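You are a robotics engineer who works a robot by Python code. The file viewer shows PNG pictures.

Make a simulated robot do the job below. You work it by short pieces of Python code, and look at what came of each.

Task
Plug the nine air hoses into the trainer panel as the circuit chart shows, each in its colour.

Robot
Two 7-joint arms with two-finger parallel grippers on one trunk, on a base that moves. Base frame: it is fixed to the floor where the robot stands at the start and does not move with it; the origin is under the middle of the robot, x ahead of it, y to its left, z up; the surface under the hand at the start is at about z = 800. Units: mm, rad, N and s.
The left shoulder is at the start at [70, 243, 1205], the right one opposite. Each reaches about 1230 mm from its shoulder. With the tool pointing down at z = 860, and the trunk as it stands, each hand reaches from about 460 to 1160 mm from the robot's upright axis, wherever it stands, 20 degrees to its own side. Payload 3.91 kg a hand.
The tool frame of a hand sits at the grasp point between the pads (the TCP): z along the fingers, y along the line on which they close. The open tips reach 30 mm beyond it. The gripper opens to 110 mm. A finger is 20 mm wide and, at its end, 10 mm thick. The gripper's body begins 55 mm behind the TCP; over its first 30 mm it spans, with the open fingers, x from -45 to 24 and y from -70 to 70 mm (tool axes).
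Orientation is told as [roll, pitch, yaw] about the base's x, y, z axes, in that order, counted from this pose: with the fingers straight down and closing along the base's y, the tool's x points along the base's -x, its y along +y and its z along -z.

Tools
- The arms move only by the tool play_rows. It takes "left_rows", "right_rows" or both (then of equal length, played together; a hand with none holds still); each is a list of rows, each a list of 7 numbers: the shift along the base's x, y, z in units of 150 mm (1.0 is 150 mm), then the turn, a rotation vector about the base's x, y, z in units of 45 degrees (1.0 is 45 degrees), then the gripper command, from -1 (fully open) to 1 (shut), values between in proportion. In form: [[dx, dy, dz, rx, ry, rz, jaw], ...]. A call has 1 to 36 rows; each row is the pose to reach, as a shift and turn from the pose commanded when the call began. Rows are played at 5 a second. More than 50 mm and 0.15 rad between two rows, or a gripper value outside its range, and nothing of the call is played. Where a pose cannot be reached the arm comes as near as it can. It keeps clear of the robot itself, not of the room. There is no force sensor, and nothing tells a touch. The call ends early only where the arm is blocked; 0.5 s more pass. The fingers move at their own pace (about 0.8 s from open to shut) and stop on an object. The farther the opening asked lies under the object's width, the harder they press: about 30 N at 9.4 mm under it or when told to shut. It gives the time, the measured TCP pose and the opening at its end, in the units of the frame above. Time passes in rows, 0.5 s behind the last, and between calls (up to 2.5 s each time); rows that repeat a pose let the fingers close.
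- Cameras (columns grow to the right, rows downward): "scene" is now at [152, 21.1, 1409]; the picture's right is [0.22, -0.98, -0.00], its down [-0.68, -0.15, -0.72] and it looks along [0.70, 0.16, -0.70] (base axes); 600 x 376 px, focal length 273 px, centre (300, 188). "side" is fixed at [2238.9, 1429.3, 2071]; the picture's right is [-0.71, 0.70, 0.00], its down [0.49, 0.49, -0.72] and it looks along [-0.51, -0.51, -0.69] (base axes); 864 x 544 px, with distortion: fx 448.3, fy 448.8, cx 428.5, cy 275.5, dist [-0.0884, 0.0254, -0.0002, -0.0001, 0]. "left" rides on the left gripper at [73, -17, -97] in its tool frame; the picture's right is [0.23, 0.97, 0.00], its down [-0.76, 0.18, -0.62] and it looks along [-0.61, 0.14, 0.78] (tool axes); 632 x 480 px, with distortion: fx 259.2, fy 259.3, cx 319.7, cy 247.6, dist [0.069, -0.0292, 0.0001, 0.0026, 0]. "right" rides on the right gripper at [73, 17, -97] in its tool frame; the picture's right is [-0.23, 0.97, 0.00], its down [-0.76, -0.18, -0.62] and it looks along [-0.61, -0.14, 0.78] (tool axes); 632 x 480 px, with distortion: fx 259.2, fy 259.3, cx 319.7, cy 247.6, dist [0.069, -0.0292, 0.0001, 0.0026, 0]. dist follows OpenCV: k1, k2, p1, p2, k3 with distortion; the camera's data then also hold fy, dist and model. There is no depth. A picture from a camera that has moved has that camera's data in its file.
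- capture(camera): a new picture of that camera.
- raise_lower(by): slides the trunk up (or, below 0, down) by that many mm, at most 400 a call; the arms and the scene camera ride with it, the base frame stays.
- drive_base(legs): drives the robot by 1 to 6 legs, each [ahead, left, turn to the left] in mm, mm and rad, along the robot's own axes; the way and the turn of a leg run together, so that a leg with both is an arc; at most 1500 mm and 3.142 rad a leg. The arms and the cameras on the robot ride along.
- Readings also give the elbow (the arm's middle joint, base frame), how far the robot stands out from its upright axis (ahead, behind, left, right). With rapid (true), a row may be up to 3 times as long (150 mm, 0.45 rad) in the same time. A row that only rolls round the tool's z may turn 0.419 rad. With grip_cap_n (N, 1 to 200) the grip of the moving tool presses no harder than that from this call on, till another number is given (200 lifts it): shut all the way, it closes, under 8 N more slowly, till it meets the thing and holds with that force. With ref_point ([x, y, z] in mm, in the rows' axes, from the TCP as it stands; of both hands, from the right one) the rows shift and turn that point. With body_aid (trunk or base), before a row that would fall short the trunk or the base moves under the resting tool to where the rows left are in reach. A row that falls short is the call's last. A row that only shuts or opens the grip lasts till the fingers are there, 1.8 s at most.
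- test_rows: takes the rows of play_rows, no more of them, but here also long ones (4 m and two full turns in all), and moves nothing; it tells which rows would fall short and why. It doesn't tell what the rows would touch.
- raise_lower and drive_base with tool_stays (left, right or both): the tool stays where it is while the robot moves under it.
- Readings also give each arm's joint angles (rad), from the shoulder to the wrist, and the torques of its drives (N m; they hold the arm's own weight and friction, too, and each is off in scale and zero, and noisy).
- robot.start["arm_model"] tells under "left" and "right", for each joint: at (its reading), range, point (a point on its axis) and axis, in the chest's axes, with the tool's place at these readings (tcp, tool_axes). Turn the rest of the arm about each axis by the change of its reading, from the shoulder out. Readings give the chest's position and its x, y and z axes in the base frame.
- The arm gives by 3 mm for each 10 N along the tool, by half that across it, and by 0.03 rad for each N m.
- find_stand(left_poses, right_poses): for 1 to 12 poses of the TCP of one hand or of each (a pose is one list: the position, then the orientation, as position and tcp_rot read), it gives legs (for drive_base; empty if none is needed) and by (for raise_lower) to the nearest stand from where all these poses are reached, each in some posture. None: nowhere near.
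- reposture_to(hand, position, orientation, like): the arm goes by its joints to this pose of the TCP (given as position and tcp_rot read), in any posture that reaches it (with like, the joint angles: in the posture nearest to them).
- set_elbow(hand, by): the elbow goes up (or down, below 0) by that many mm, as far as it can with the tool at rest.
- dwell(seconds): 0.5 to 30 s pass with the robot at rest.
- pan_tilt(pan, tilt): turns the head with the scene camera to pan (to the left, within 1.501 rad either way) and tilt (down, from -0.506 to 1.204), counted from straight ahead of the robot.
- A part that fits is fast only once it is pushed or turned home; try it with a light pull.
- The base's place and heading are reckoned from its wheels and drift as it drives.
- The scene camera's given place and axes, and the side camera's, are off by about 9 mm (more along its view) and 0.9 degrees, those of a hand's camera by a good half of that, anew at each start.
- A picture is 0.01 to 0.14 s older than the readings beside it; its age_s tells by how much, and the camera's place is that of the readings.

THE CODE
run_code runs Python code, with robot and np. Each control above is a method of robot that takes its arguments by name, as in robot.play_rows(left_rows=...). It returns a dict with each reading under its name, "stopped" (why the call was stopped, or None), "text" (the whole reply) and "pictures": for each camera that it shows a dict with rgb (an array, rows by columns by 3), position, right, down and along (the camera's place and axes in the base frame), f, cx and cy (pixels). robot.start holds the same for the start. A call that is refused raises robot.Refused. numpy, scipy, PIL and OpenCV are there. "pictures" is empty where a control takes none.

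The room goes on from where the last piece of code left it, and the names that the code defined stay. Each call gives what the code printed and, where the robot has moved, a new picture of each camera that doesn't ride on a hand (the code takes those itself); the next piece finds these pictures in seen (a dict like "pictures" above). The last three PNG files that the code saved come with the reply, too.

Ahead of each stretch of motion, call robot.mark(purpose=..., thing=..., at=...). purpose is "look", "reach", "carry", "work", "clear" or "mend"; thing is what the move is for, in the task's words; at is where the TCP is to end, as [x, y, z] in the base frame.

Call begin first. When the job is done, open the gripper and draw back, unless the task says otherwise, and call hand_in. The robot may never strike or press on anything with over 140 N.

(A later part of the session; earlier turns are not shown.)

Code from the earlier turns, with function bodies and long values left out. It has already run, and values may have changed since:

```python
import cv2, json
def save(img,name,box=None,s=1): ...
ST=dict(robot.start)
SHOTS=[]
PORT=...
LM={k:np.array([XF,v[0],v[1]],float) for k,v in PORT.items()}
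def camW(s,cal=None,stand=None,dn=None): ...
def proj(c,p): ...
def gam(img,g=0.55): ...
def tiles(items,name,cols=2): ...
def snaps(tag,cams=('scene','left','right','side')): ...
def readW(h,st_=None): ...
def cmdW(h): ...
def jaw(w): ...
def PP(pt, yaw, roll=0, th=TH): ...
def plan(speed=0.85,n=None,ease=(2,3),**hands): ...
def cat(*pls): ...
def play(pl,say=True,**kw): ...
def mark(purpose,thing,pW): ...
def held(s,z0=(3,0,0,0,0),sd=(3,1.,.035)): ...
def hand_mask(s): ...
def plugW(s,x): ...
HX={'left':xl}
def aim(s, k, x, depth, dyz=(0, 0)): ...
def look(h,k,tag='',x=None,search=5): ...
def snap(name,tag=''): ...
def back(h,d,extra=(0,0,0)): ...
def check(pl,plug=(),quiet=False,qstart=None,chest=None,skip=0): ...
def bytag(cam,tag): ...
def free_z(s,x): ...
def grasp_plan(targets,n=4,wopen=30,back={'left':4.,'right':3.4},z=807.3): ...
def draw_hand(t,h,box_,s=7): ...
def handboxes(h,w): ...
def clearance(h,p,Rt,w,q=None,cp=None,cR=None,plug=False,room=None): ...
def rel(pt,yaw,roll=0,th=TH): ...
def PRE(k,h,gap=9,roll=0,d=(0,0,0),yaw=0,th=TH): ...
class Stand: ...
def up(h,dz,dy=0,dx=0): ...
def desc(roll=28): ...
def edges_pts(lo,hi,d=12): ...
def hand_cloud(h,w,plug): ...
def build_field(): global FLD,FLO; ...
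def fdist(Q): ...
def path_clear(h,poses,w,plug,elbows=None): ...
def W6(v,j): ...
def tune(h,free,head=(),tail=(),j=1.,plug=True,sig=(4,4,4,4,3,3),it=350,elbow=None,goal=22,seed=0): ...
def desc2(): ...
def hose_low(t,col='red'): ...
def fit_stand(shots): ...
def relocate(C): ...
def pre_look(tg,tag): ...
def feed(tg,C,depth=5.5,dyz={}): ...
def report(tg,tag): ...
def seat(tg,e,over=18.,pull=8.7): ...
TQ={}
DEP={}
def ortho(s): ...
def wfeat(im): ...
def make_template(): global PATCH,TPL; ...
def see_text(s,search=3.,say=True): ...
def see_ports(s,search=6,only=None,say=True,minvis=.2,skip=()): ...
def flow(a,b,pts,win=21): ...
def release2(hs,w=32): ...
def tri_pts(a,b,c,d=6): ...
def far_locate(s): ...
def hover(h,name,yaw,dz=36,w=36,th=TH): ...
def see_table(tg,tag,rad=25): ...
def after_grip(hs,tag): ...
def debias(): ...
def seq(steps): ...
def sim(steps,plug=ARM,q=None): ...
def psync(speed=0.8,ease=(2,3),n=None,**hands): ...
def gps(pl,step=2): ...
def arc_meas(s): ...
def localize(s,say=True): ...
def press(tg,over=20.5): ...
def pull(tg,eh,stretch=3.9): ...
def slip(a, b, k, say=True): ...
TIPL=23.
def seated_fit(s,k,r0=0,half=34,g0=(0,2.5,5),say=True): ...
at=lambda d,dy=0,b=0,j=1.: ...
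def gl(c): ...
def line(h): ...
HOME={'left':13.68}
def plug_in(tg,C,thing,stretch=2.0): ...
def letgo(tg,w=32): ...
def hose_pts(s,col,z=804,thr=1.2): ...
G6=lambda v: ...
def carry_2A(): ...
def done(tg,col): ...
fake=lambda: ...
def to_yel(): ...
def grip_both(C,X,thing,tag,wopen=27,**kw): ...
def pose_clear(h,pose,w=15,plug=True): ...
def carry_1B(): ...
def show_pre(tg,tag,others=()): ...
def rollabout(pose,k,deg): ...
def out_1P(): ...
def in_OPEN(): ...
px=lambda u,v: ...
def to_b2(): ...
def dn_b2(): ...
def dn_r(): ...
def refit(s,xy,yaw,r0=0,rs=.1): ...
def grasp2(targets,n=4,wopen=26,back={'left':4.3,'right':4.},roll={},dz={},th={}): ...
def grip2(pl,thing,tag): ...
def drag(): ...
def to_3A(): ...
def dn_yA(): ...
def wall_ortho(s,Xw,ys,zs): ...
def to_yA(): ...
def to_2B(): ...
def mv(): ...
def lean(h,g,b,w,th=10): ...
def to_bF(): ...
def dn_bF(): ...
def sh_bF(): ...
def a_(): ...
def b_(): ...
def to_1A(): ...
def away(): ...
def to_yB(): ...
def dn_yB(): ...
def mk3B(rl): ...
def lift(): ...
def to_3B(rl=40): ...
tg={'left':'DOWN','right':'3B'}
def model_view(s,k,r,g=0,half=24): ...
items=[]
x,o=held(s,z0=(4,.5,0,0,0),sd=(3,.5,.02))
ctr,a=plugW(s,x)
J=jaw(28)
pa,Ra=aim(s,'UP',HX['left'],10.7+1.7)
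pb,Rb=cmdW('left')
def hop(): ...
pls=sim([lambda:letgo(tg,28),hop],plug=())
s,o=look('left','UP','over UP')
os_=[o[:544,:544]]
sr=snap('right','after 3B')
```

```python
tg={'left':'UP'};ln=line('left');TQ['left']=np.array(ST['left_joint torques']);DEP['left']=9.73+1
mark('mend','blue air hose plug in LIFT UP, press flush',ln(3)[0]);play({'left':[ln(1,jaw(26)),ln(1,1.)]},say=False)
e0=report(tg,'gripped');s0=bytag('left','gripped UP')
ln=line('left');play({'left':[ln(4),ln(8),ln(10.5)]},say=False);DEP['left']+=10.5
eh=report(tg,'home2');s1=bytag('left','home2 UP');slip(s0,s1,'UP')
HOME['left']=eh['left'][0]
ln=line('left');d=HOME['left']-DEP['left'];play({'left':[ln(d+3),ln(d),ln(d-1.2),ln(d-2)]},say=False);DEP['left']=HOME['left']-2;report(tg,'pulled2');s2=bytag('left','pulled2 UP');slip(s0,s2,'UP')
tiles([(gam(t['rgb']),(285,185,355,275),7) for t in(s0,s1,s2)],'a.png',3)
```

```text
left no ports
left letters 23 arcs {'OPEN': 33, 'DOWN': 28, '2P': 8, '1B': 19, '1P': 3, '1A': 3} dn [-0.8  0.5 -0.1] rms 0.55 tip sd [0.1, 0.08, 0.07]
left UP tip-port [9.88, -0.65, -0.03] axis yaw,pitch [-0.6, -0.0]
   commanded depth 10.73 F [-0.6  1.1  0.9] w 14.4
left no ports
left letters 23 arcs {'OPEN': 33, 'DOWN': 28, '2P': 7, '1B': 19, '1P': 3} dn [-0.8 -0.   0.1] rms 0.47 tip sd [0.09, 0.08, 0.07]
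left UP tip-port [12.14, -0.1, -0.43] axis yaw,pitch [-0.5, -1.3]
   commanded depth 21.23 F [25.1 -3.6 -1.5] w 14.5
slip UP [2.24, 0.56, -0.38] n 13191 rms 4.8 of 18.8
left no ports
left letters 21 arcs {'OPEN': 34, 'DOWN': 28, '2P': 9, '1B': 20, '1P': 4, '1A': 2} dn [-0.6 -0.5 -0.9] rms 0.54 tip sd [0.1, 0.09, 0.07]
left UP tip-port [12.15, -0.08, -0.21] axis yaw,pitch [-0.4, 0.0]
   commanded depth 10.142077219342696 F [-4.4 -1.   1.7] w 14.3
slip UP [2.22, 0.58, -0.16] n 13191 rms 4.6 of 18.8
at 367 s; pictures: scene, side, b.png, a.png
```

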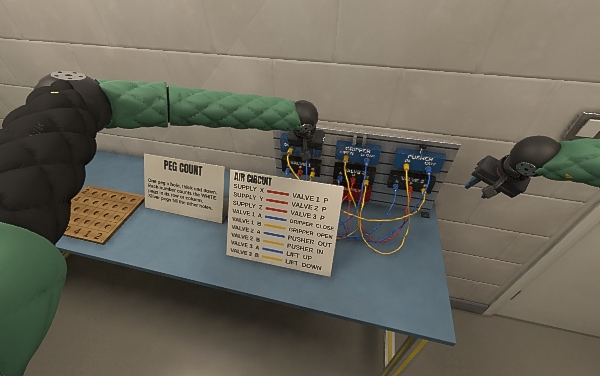

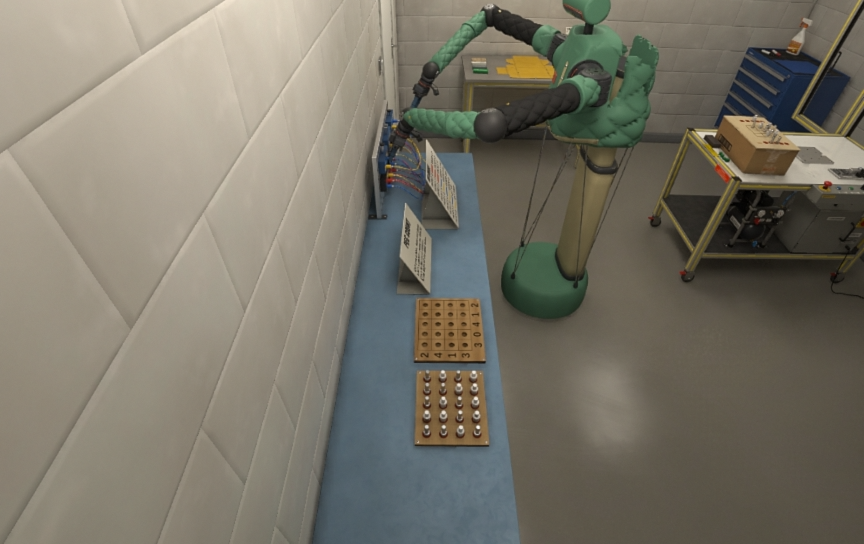

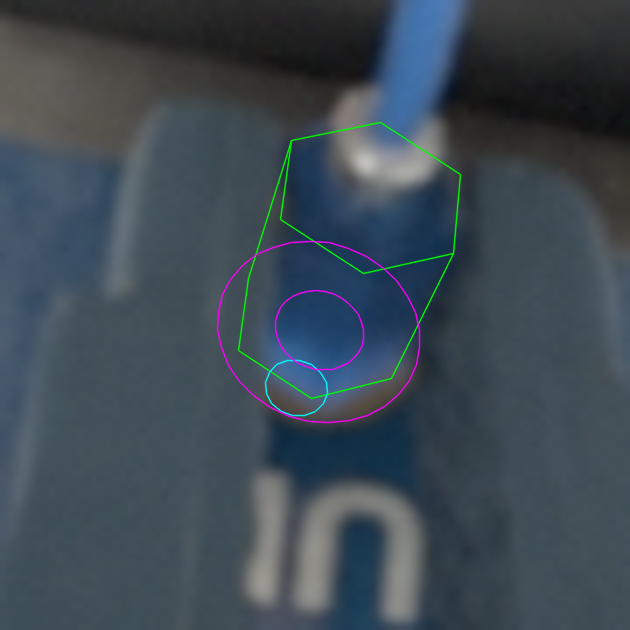

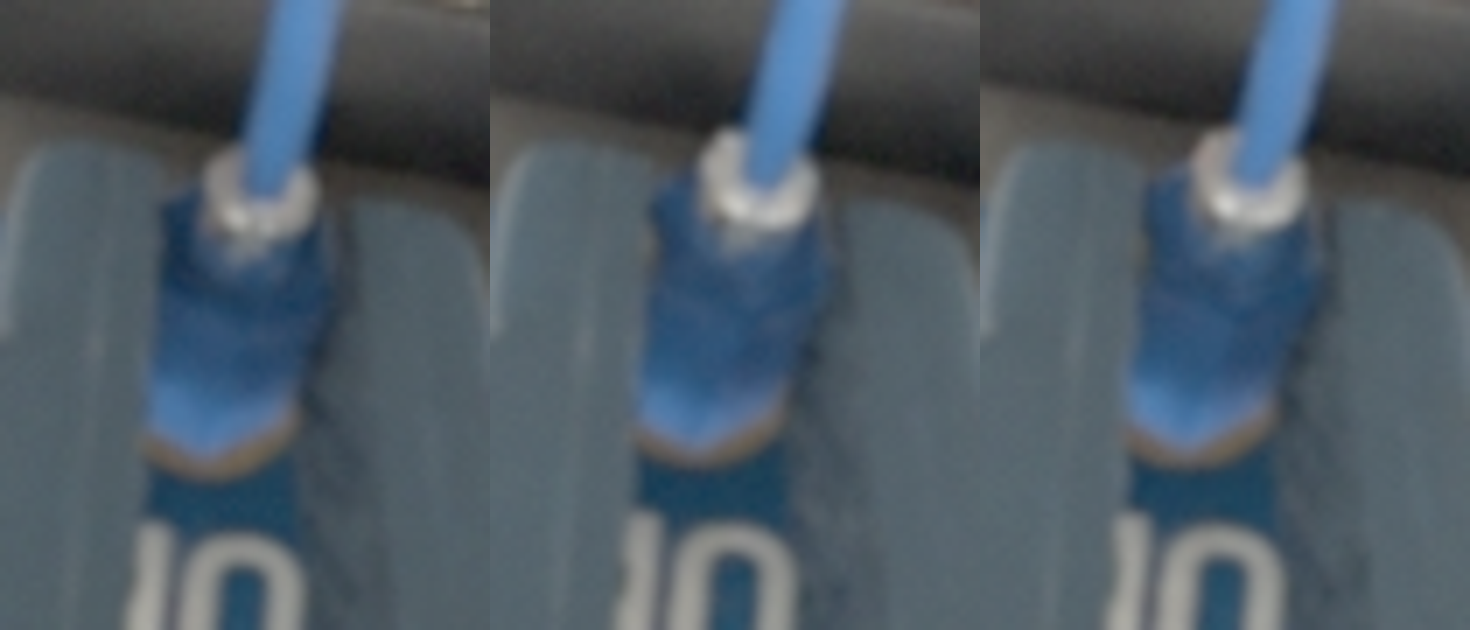

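```python
def cam_at(h,pose):
    s=bytag(h,'over UP' if h=='left' else 'after 3B');c_=dict(camW(s,dn=np.zeros(6)));pt,Rt=readW(h,s['st']);Rd=pose[1]@Rt.T
    c_['position']=pose[0]+Rd@(c_['position']-pt)
    for k in('right','down','along'): c_[k]=Rd@c_[k]
    return c_
hm=hand_mask(bytag('left','over UP'))
for v in([715,720,1160,0,0,8],[715,700,1170,0,0,3],[700,690,1190,10,0,0]):
    c_=cam_at('left',PP(v[:3],*v[3:]));out=[]
    for k in PORT:
        u,w=proj(c_,LM[k]-[11,0,0])[0];d=c_['position']-LM[k];ok=12<u<620 and 12<w<468 and not hm[int(w),int(u)]
        if ok: out.append(f"{k}({np.degrees(np.arcsin(-d[0]/np.linalg.norm(d))):.0f},{np.linalg.norm(d):.0f})")
    print(v,' '.join(out))
sr=bytag('right','after 3B');see_ports(sr,5);localize(sr)
os_=[]
for k,r in[('3B',20),('3P',5),('3A',-10),('OUT',0),('IN',0)]:
    try: os_.append(seated_fit(sr,k,r,half=24,g0=(0,1.5)))
    except Exception as ex: print(k,'n/a')
save(np.hstack(os_),'a.png')
```

```text
[715, 720, 1160, 0, 0, 8] CLOSE(28,322) OPEN(31,293) UP(33,280) DOWN(31,298) 3A(19,457) 2B(22,402) 2P(23,383) 2A(24,370) 1B(25,362) 1P(24,369) 1A(23,381) Z(18,478) Y(19,462) X(20,452)
[715, 700, 1170, 0, 0, 3] CLOSE(26,321) OPEN(28,297) UP(29,294) DOWN(27,315) 3P(17,484) 3A(18,455) 2B(20,405) 2P(21,389) 2A(22,378) 1B(22,376) 1P(22,385) 1A(21,399) Z(17,484) Y(17,471) X(18,462)
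[700, 690, 1190, 10, 0, 0] CLOSE(26,333) OPEN(28,315) UP(27,322) DOWN(25,346) 3P(17,489) 3A(18,462) 2B(20,419) 2P(21,407) 2A(21,399) 1B(21,404) 1P(21,414) 1A(20,430) Z(17,500) Y(17,490) X(18,484)
right no ports
right letters 10 arcs {'OUT': 3, 'IN': 22} dn [-0.3  0.9 -0.3] rms 0.5 tip sd [0.59, 0.28, 0.37]
3B right after 3B gap 0.19 roll 20 rear pts 8.5
3P right after 3B gap -0.41 roll 3 rear pts 11.5
3A right after 3B gap 1.6 roll -3 rear pts 2.5
OUT right after 3B gap 0.35 roll 4 rear pts 10.2
IN right after 3B gap 0.49 roll -4 rear pts 9.7
at 367 s; pictures: a.png
```

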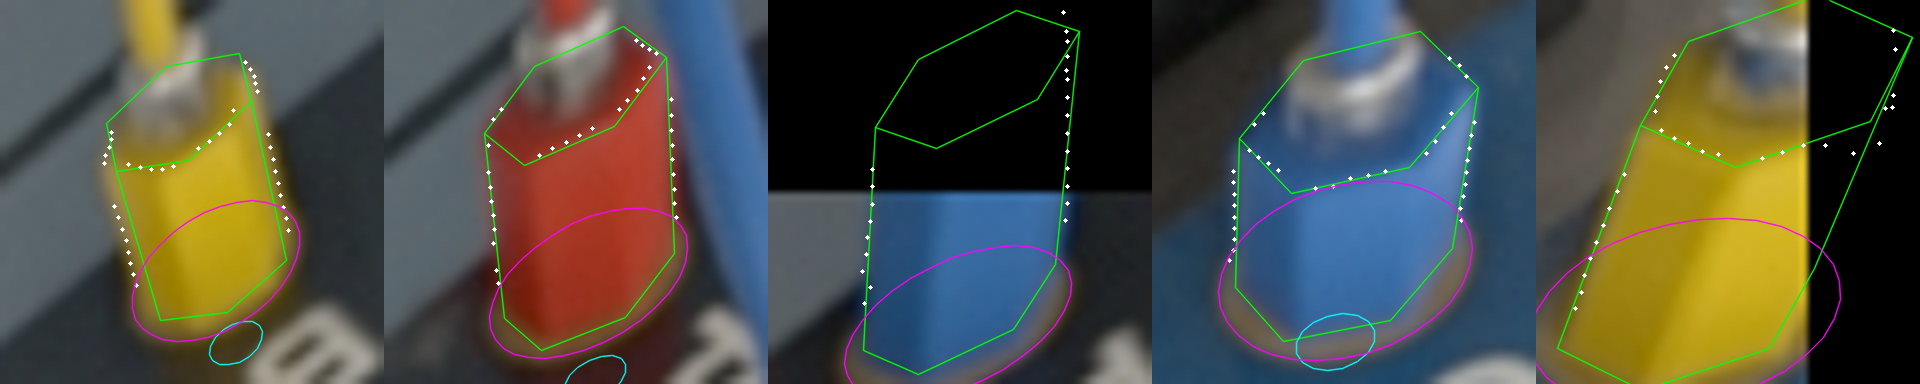

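```python
J=jaw(28)
pls=sim([lambda:letgo(tg,28),lambda:plan(left=[(*back('left',30),J),W6([728,732,1105,0,0,19],jaw(45)),W6([712,712,1160,0,0,7],jaw(80))],ease=(1,2))],plug=())
mark('clear','blue air hose in LIFT UP',pls[1]['left'][-1][0]);play(cat(*pls))
s=snap('left','final1');see_ports(s,5);localize(s);os_=[]
for k,r in[('CLOSE',0),('OPEN',-5),('UP',-4),('DOWN',12),('2B',8),('2P',5),('2A',28),('1B',15),('1P',15),('1A',0),('3A',-8),('Z',-22),('Y',15),('X',40)]:
    try: os_.append(cv2.resize(seated_fit(s,k,r,half=20,g0=(-1,.5,2)),(270,270),interpolation=cv2.INTER_AREA))
    except Exception as ex: print(k,'n/a');os_.append(np.zeros((270,270,3),np.uint8))
save(np.vstack([np.hstack(os_[:7]),np.hstack(os_[7:])]),'b.png');save(gam(s['rgb']),'a.png',(0,0,632,340),3)
```

```text
step 0
left 3 rows, step 6 0 ikerr 0.0 jmargin 0.73 (3, 1) q [1.54, 0.65, -1.83, 1.61, 1.13, -1.05, 1.09] elbow [ 354. 1105. 1378.] | panel*:f1=0@0 plugs*:f2=0@0 panel:bulge=17@0 chart:cam=54@1
arm-arm 407 @ 1 plug sep max 524 end 524
 step 1
left 6 rows, step 32 0.095 ikerr 0.0 jmargin 0.64 (6, 5) q [1.67, 0.62, -1.76, 1.6, 1.55, -1.36, 0.96] elbow [ 364. 1090. 1441.] | plugs*:f2=7@0 panel*:f1=9@0 panel:bulge=35@0
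arm-arm 381 @ 5 plug sep max 522 end 498
left grip pt [ 709.2  710.3 1159.4] read-cmd [-2.8 -1.8 -0.6] [ 4.  0. -4.] w 79.8 q [1.676, 0.623, -1.752, 1.632, 1.536, -1.374, 0.981] elbow [ 355. 1095. 1441.]
left no ports
left letters 0 arcs {} dn [0. 0. 0.] rms 0.0 tip sd [1.35, 1.4, 1.35]
CLOSE left final1 gap -1.65 roll -4 rear pts 6.0
OPEN left final1 gap -1.02 roll 5 rear pts 8.0
UP left final1 gap -0.61 roll -10 rear pts 6.8
DOWN left final1 gap -0.18 roll 3 rear pts 6.0
2B left final1 gap -0.97 roll 5 rear pts 3.9
2P left final1 gap 2.58 roll -27 rear pts 5.9
2A left final1 gap 0.89 roll 23 rear pts 4.3
1B left final1 gap -1.52 roll 20 rear pts 5.5
1P left final1 gap 1.43 roll 9 rear pts 9.5
1A left final1 gap -3.57 roll 0 rear pts 3.8
3A left final1 gap -2.94 roll -9 rear pts 4.5
Z left final1 gap 14.73 roll -28 rear pts 5.0
Y left final1 gap -2.6 roll 15 rear pts 3.0
X left final1 gap -2.57 roll 37 rear pts 2.7
at 370 s; pictures: scene, side, b.png, a.png
```

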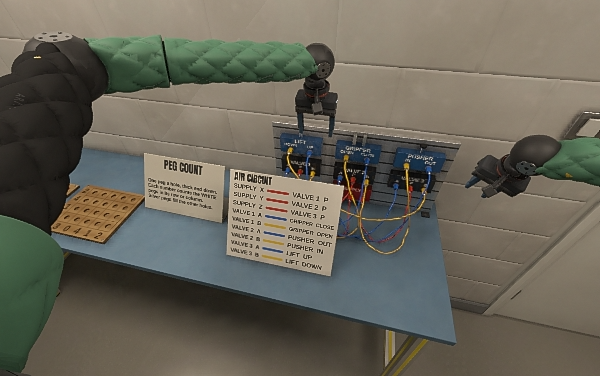

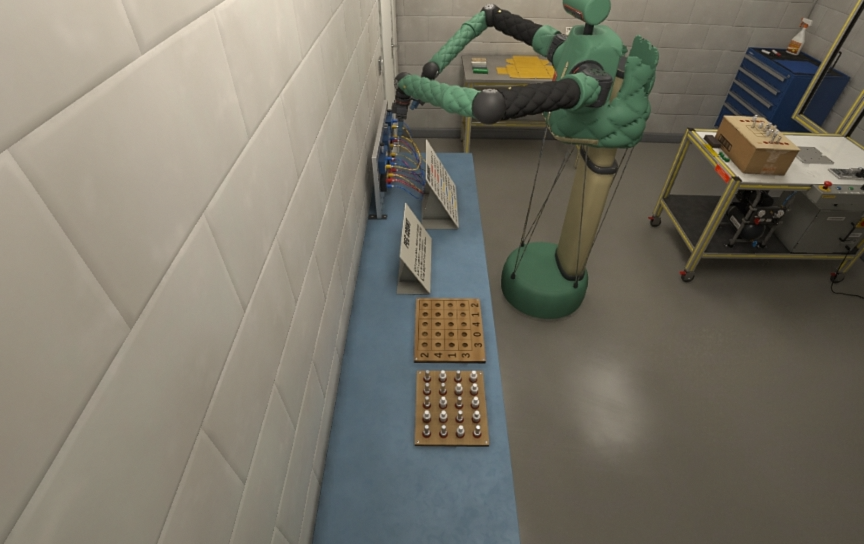

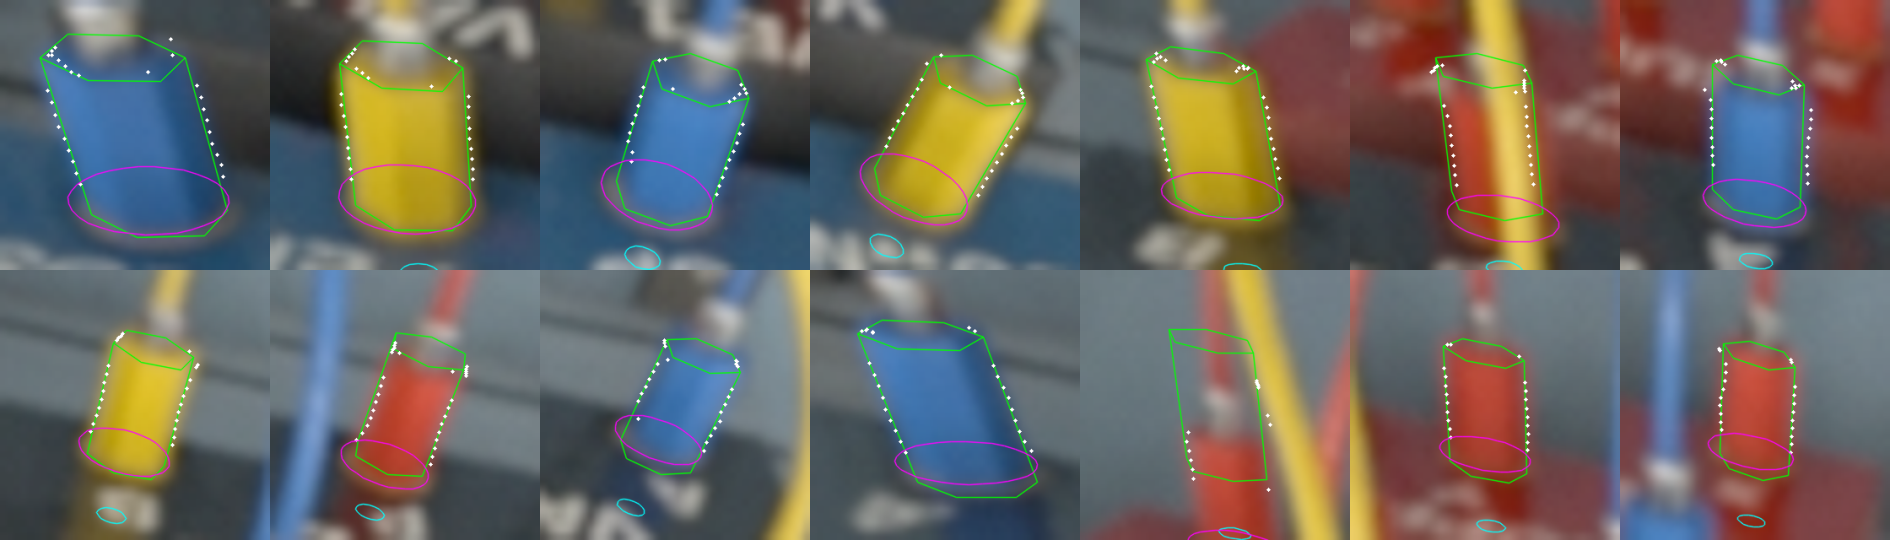

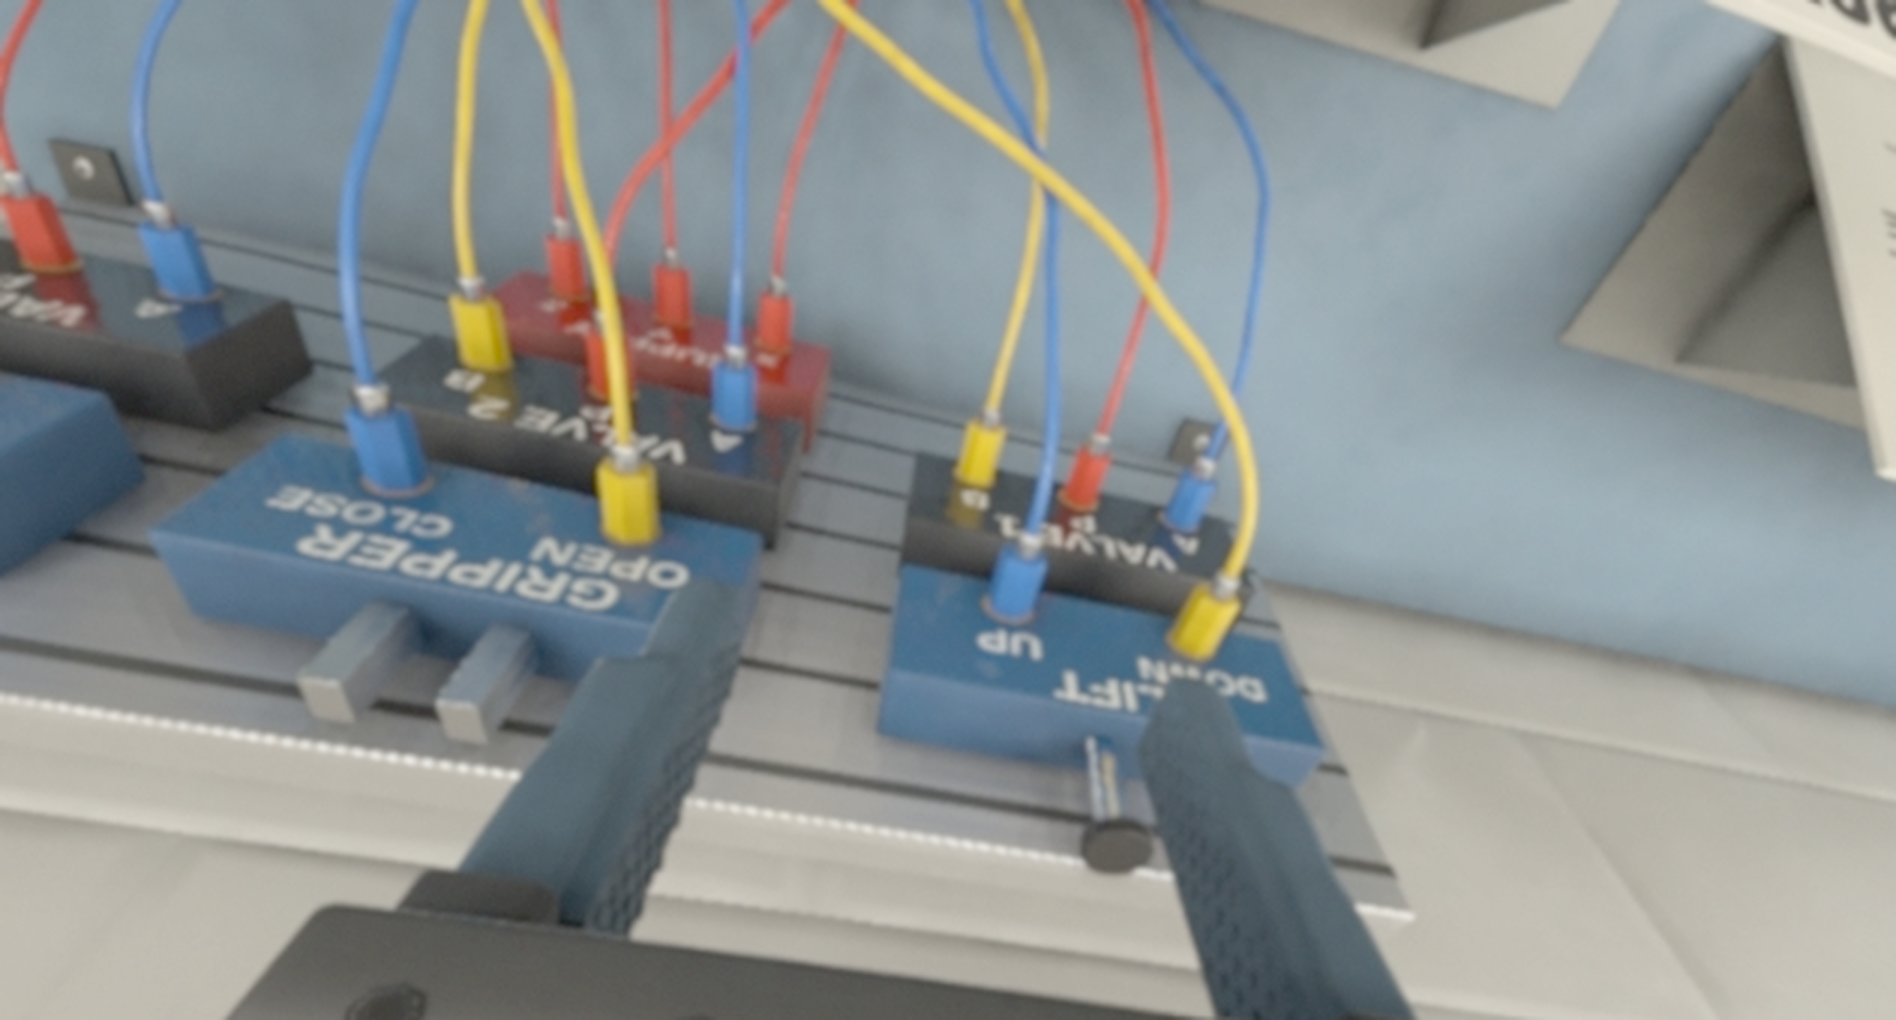

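```python
c_=camW(s);items=[]
for k in['CLOSE','OPEN','UP','DOWN','2B','2P','2A','1B','1P','1A','3A','3P','Z','Y','X']:
    u,v=proj(c_,LM[k]-[8,0,0])[0];items.append((gam(s['rgb']),(int(u)-20,int(v)-20,int(u)+20,int(v)+20),9))
tiles(items,'a.png',5)
```

```text
at 370 s; pictures: a.png
```

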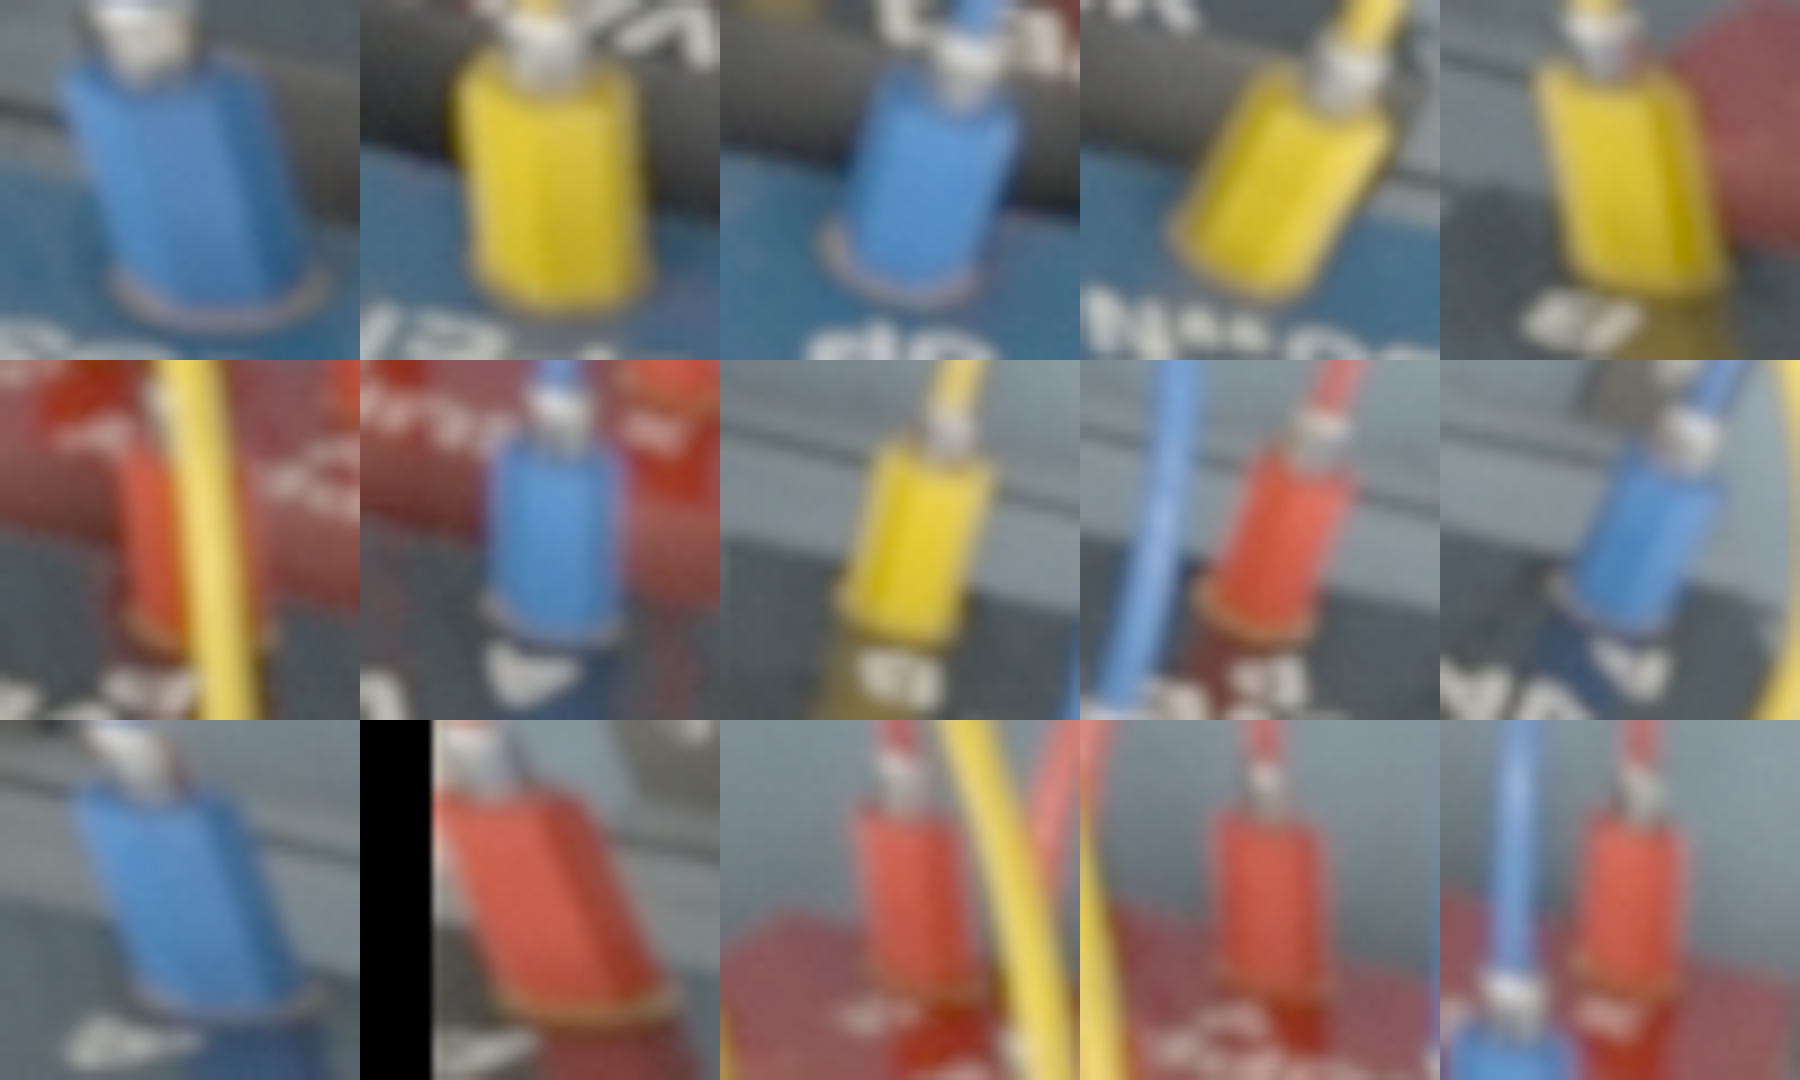

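```python
pls=sim([lambda:plan(left=[W6([560,790,1225,5,0,5],-1.)],right=[W6([530,190,1170,-12,4,12],-1.)],ease=(1,2))],plug=())
if check.min>25:
    mark('clear','trainer panel',pls[0]['left'][-1][0]);play(pls[0])
Cf=snaps('final')
s0=robot.start['pictures'].get('side') or [t for t in SHOTS if t['cam']=='side'][0]
tiles([(s0['rgb'],(320,90,530,500),2.4),(Cf['side']['rgb'],(320,90,530,500),2.4)],'b.png')
save(Cf['scene']['rgb'],'a.png',(210,110,480,290),5)
```

```text
step 0
left 6 rows, step 40 0.021 ikerr 0.0 jmargin 0.53 (4, 5) q [1.77, 0.89, -1.74, 1.98, 1.6, -1.47, 1.14] elbow [ 259. 1201. 1470.] | 
right 6 rows, step 40 0.068 ikerr 0.0 jmargin 0.39 (4, 5) q [2.05, 1.19, -2.17, 2.12, -1.67, 1.2, -1.97] elbow [ 152. -176. 1486.] | 
arm-arm 390 @ 0 plug sep max 603 end 603
left grip pt [ 556.7  788.7 1224.6] read-cmd [-3.4 -1.3 -0.4] [-1. -4. -3.] w 107.7 q [1.782, 0.895, -1.745, 2.009, 1.595, -1.466, 1.161] elbow [ 255. 1207. 1477.]
right grip pt [ 529.6  188.6 1170.4] read-cmd [-0.4 -1.5  0.4] [3. 0. 3.] w 109.9 q [2.046, 1.215, -2.159, 2.142, -1.682, 1.211, -1.976] elbow [ 139. -178. 1484.]
at 371 s; pictures: scene, side, b.png, a.png
```

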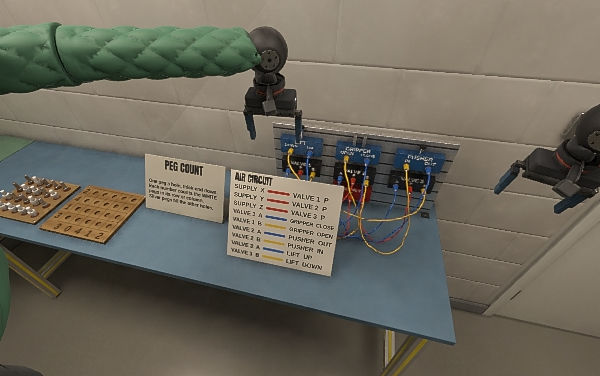

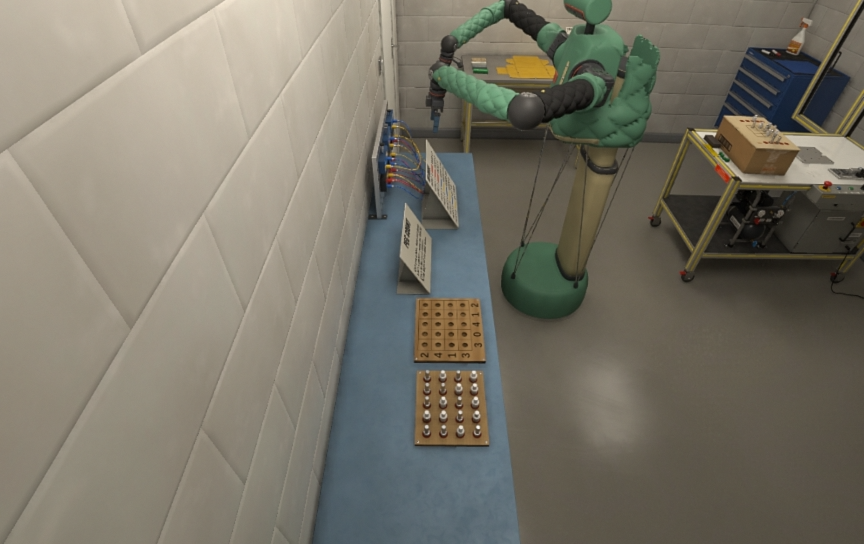

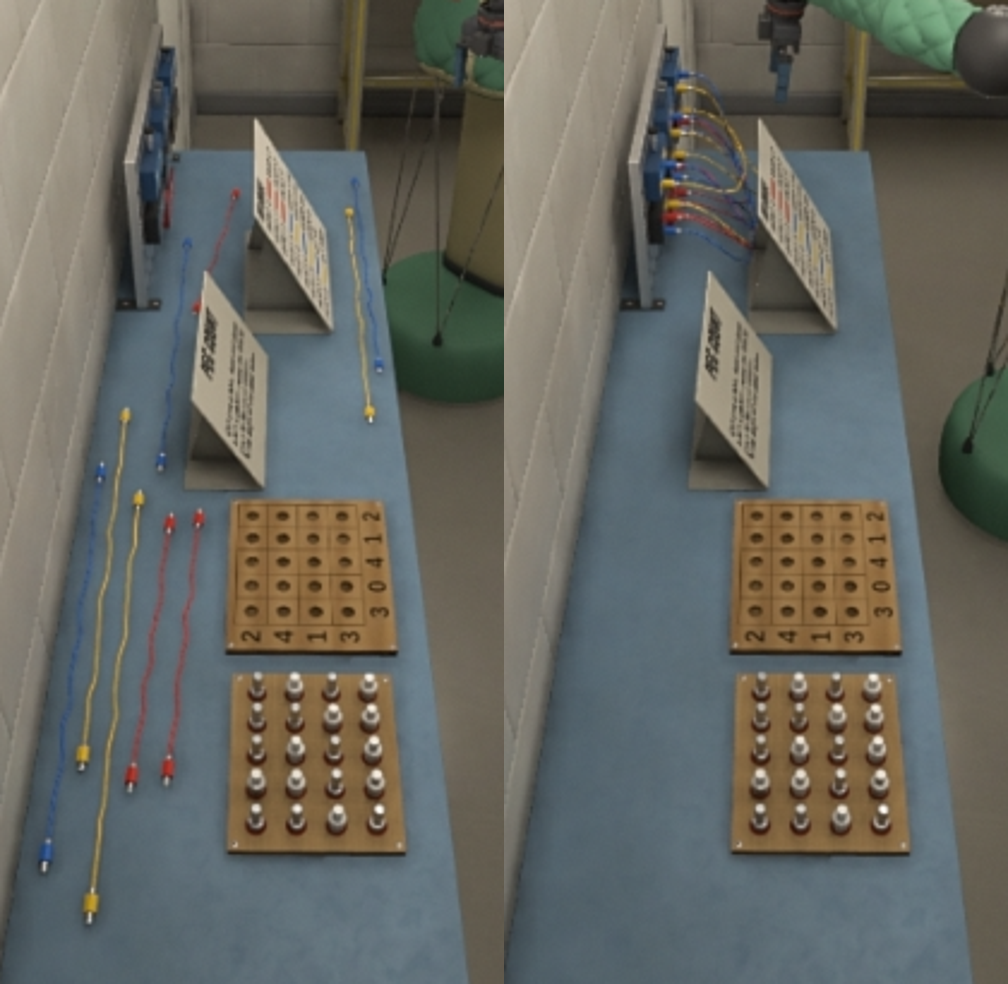

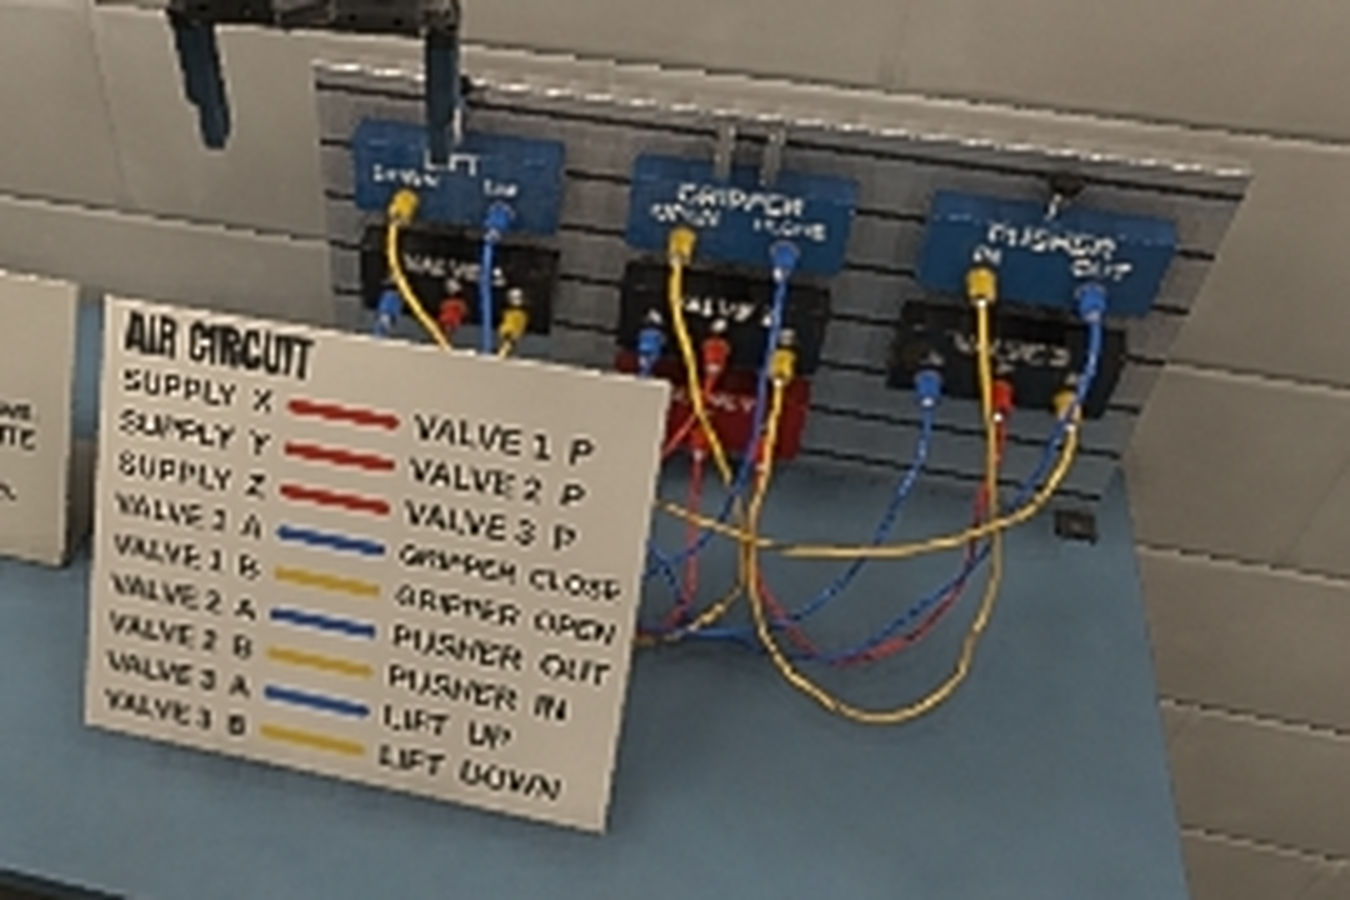

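Request:
hand_in()

```text
Handed in.
```

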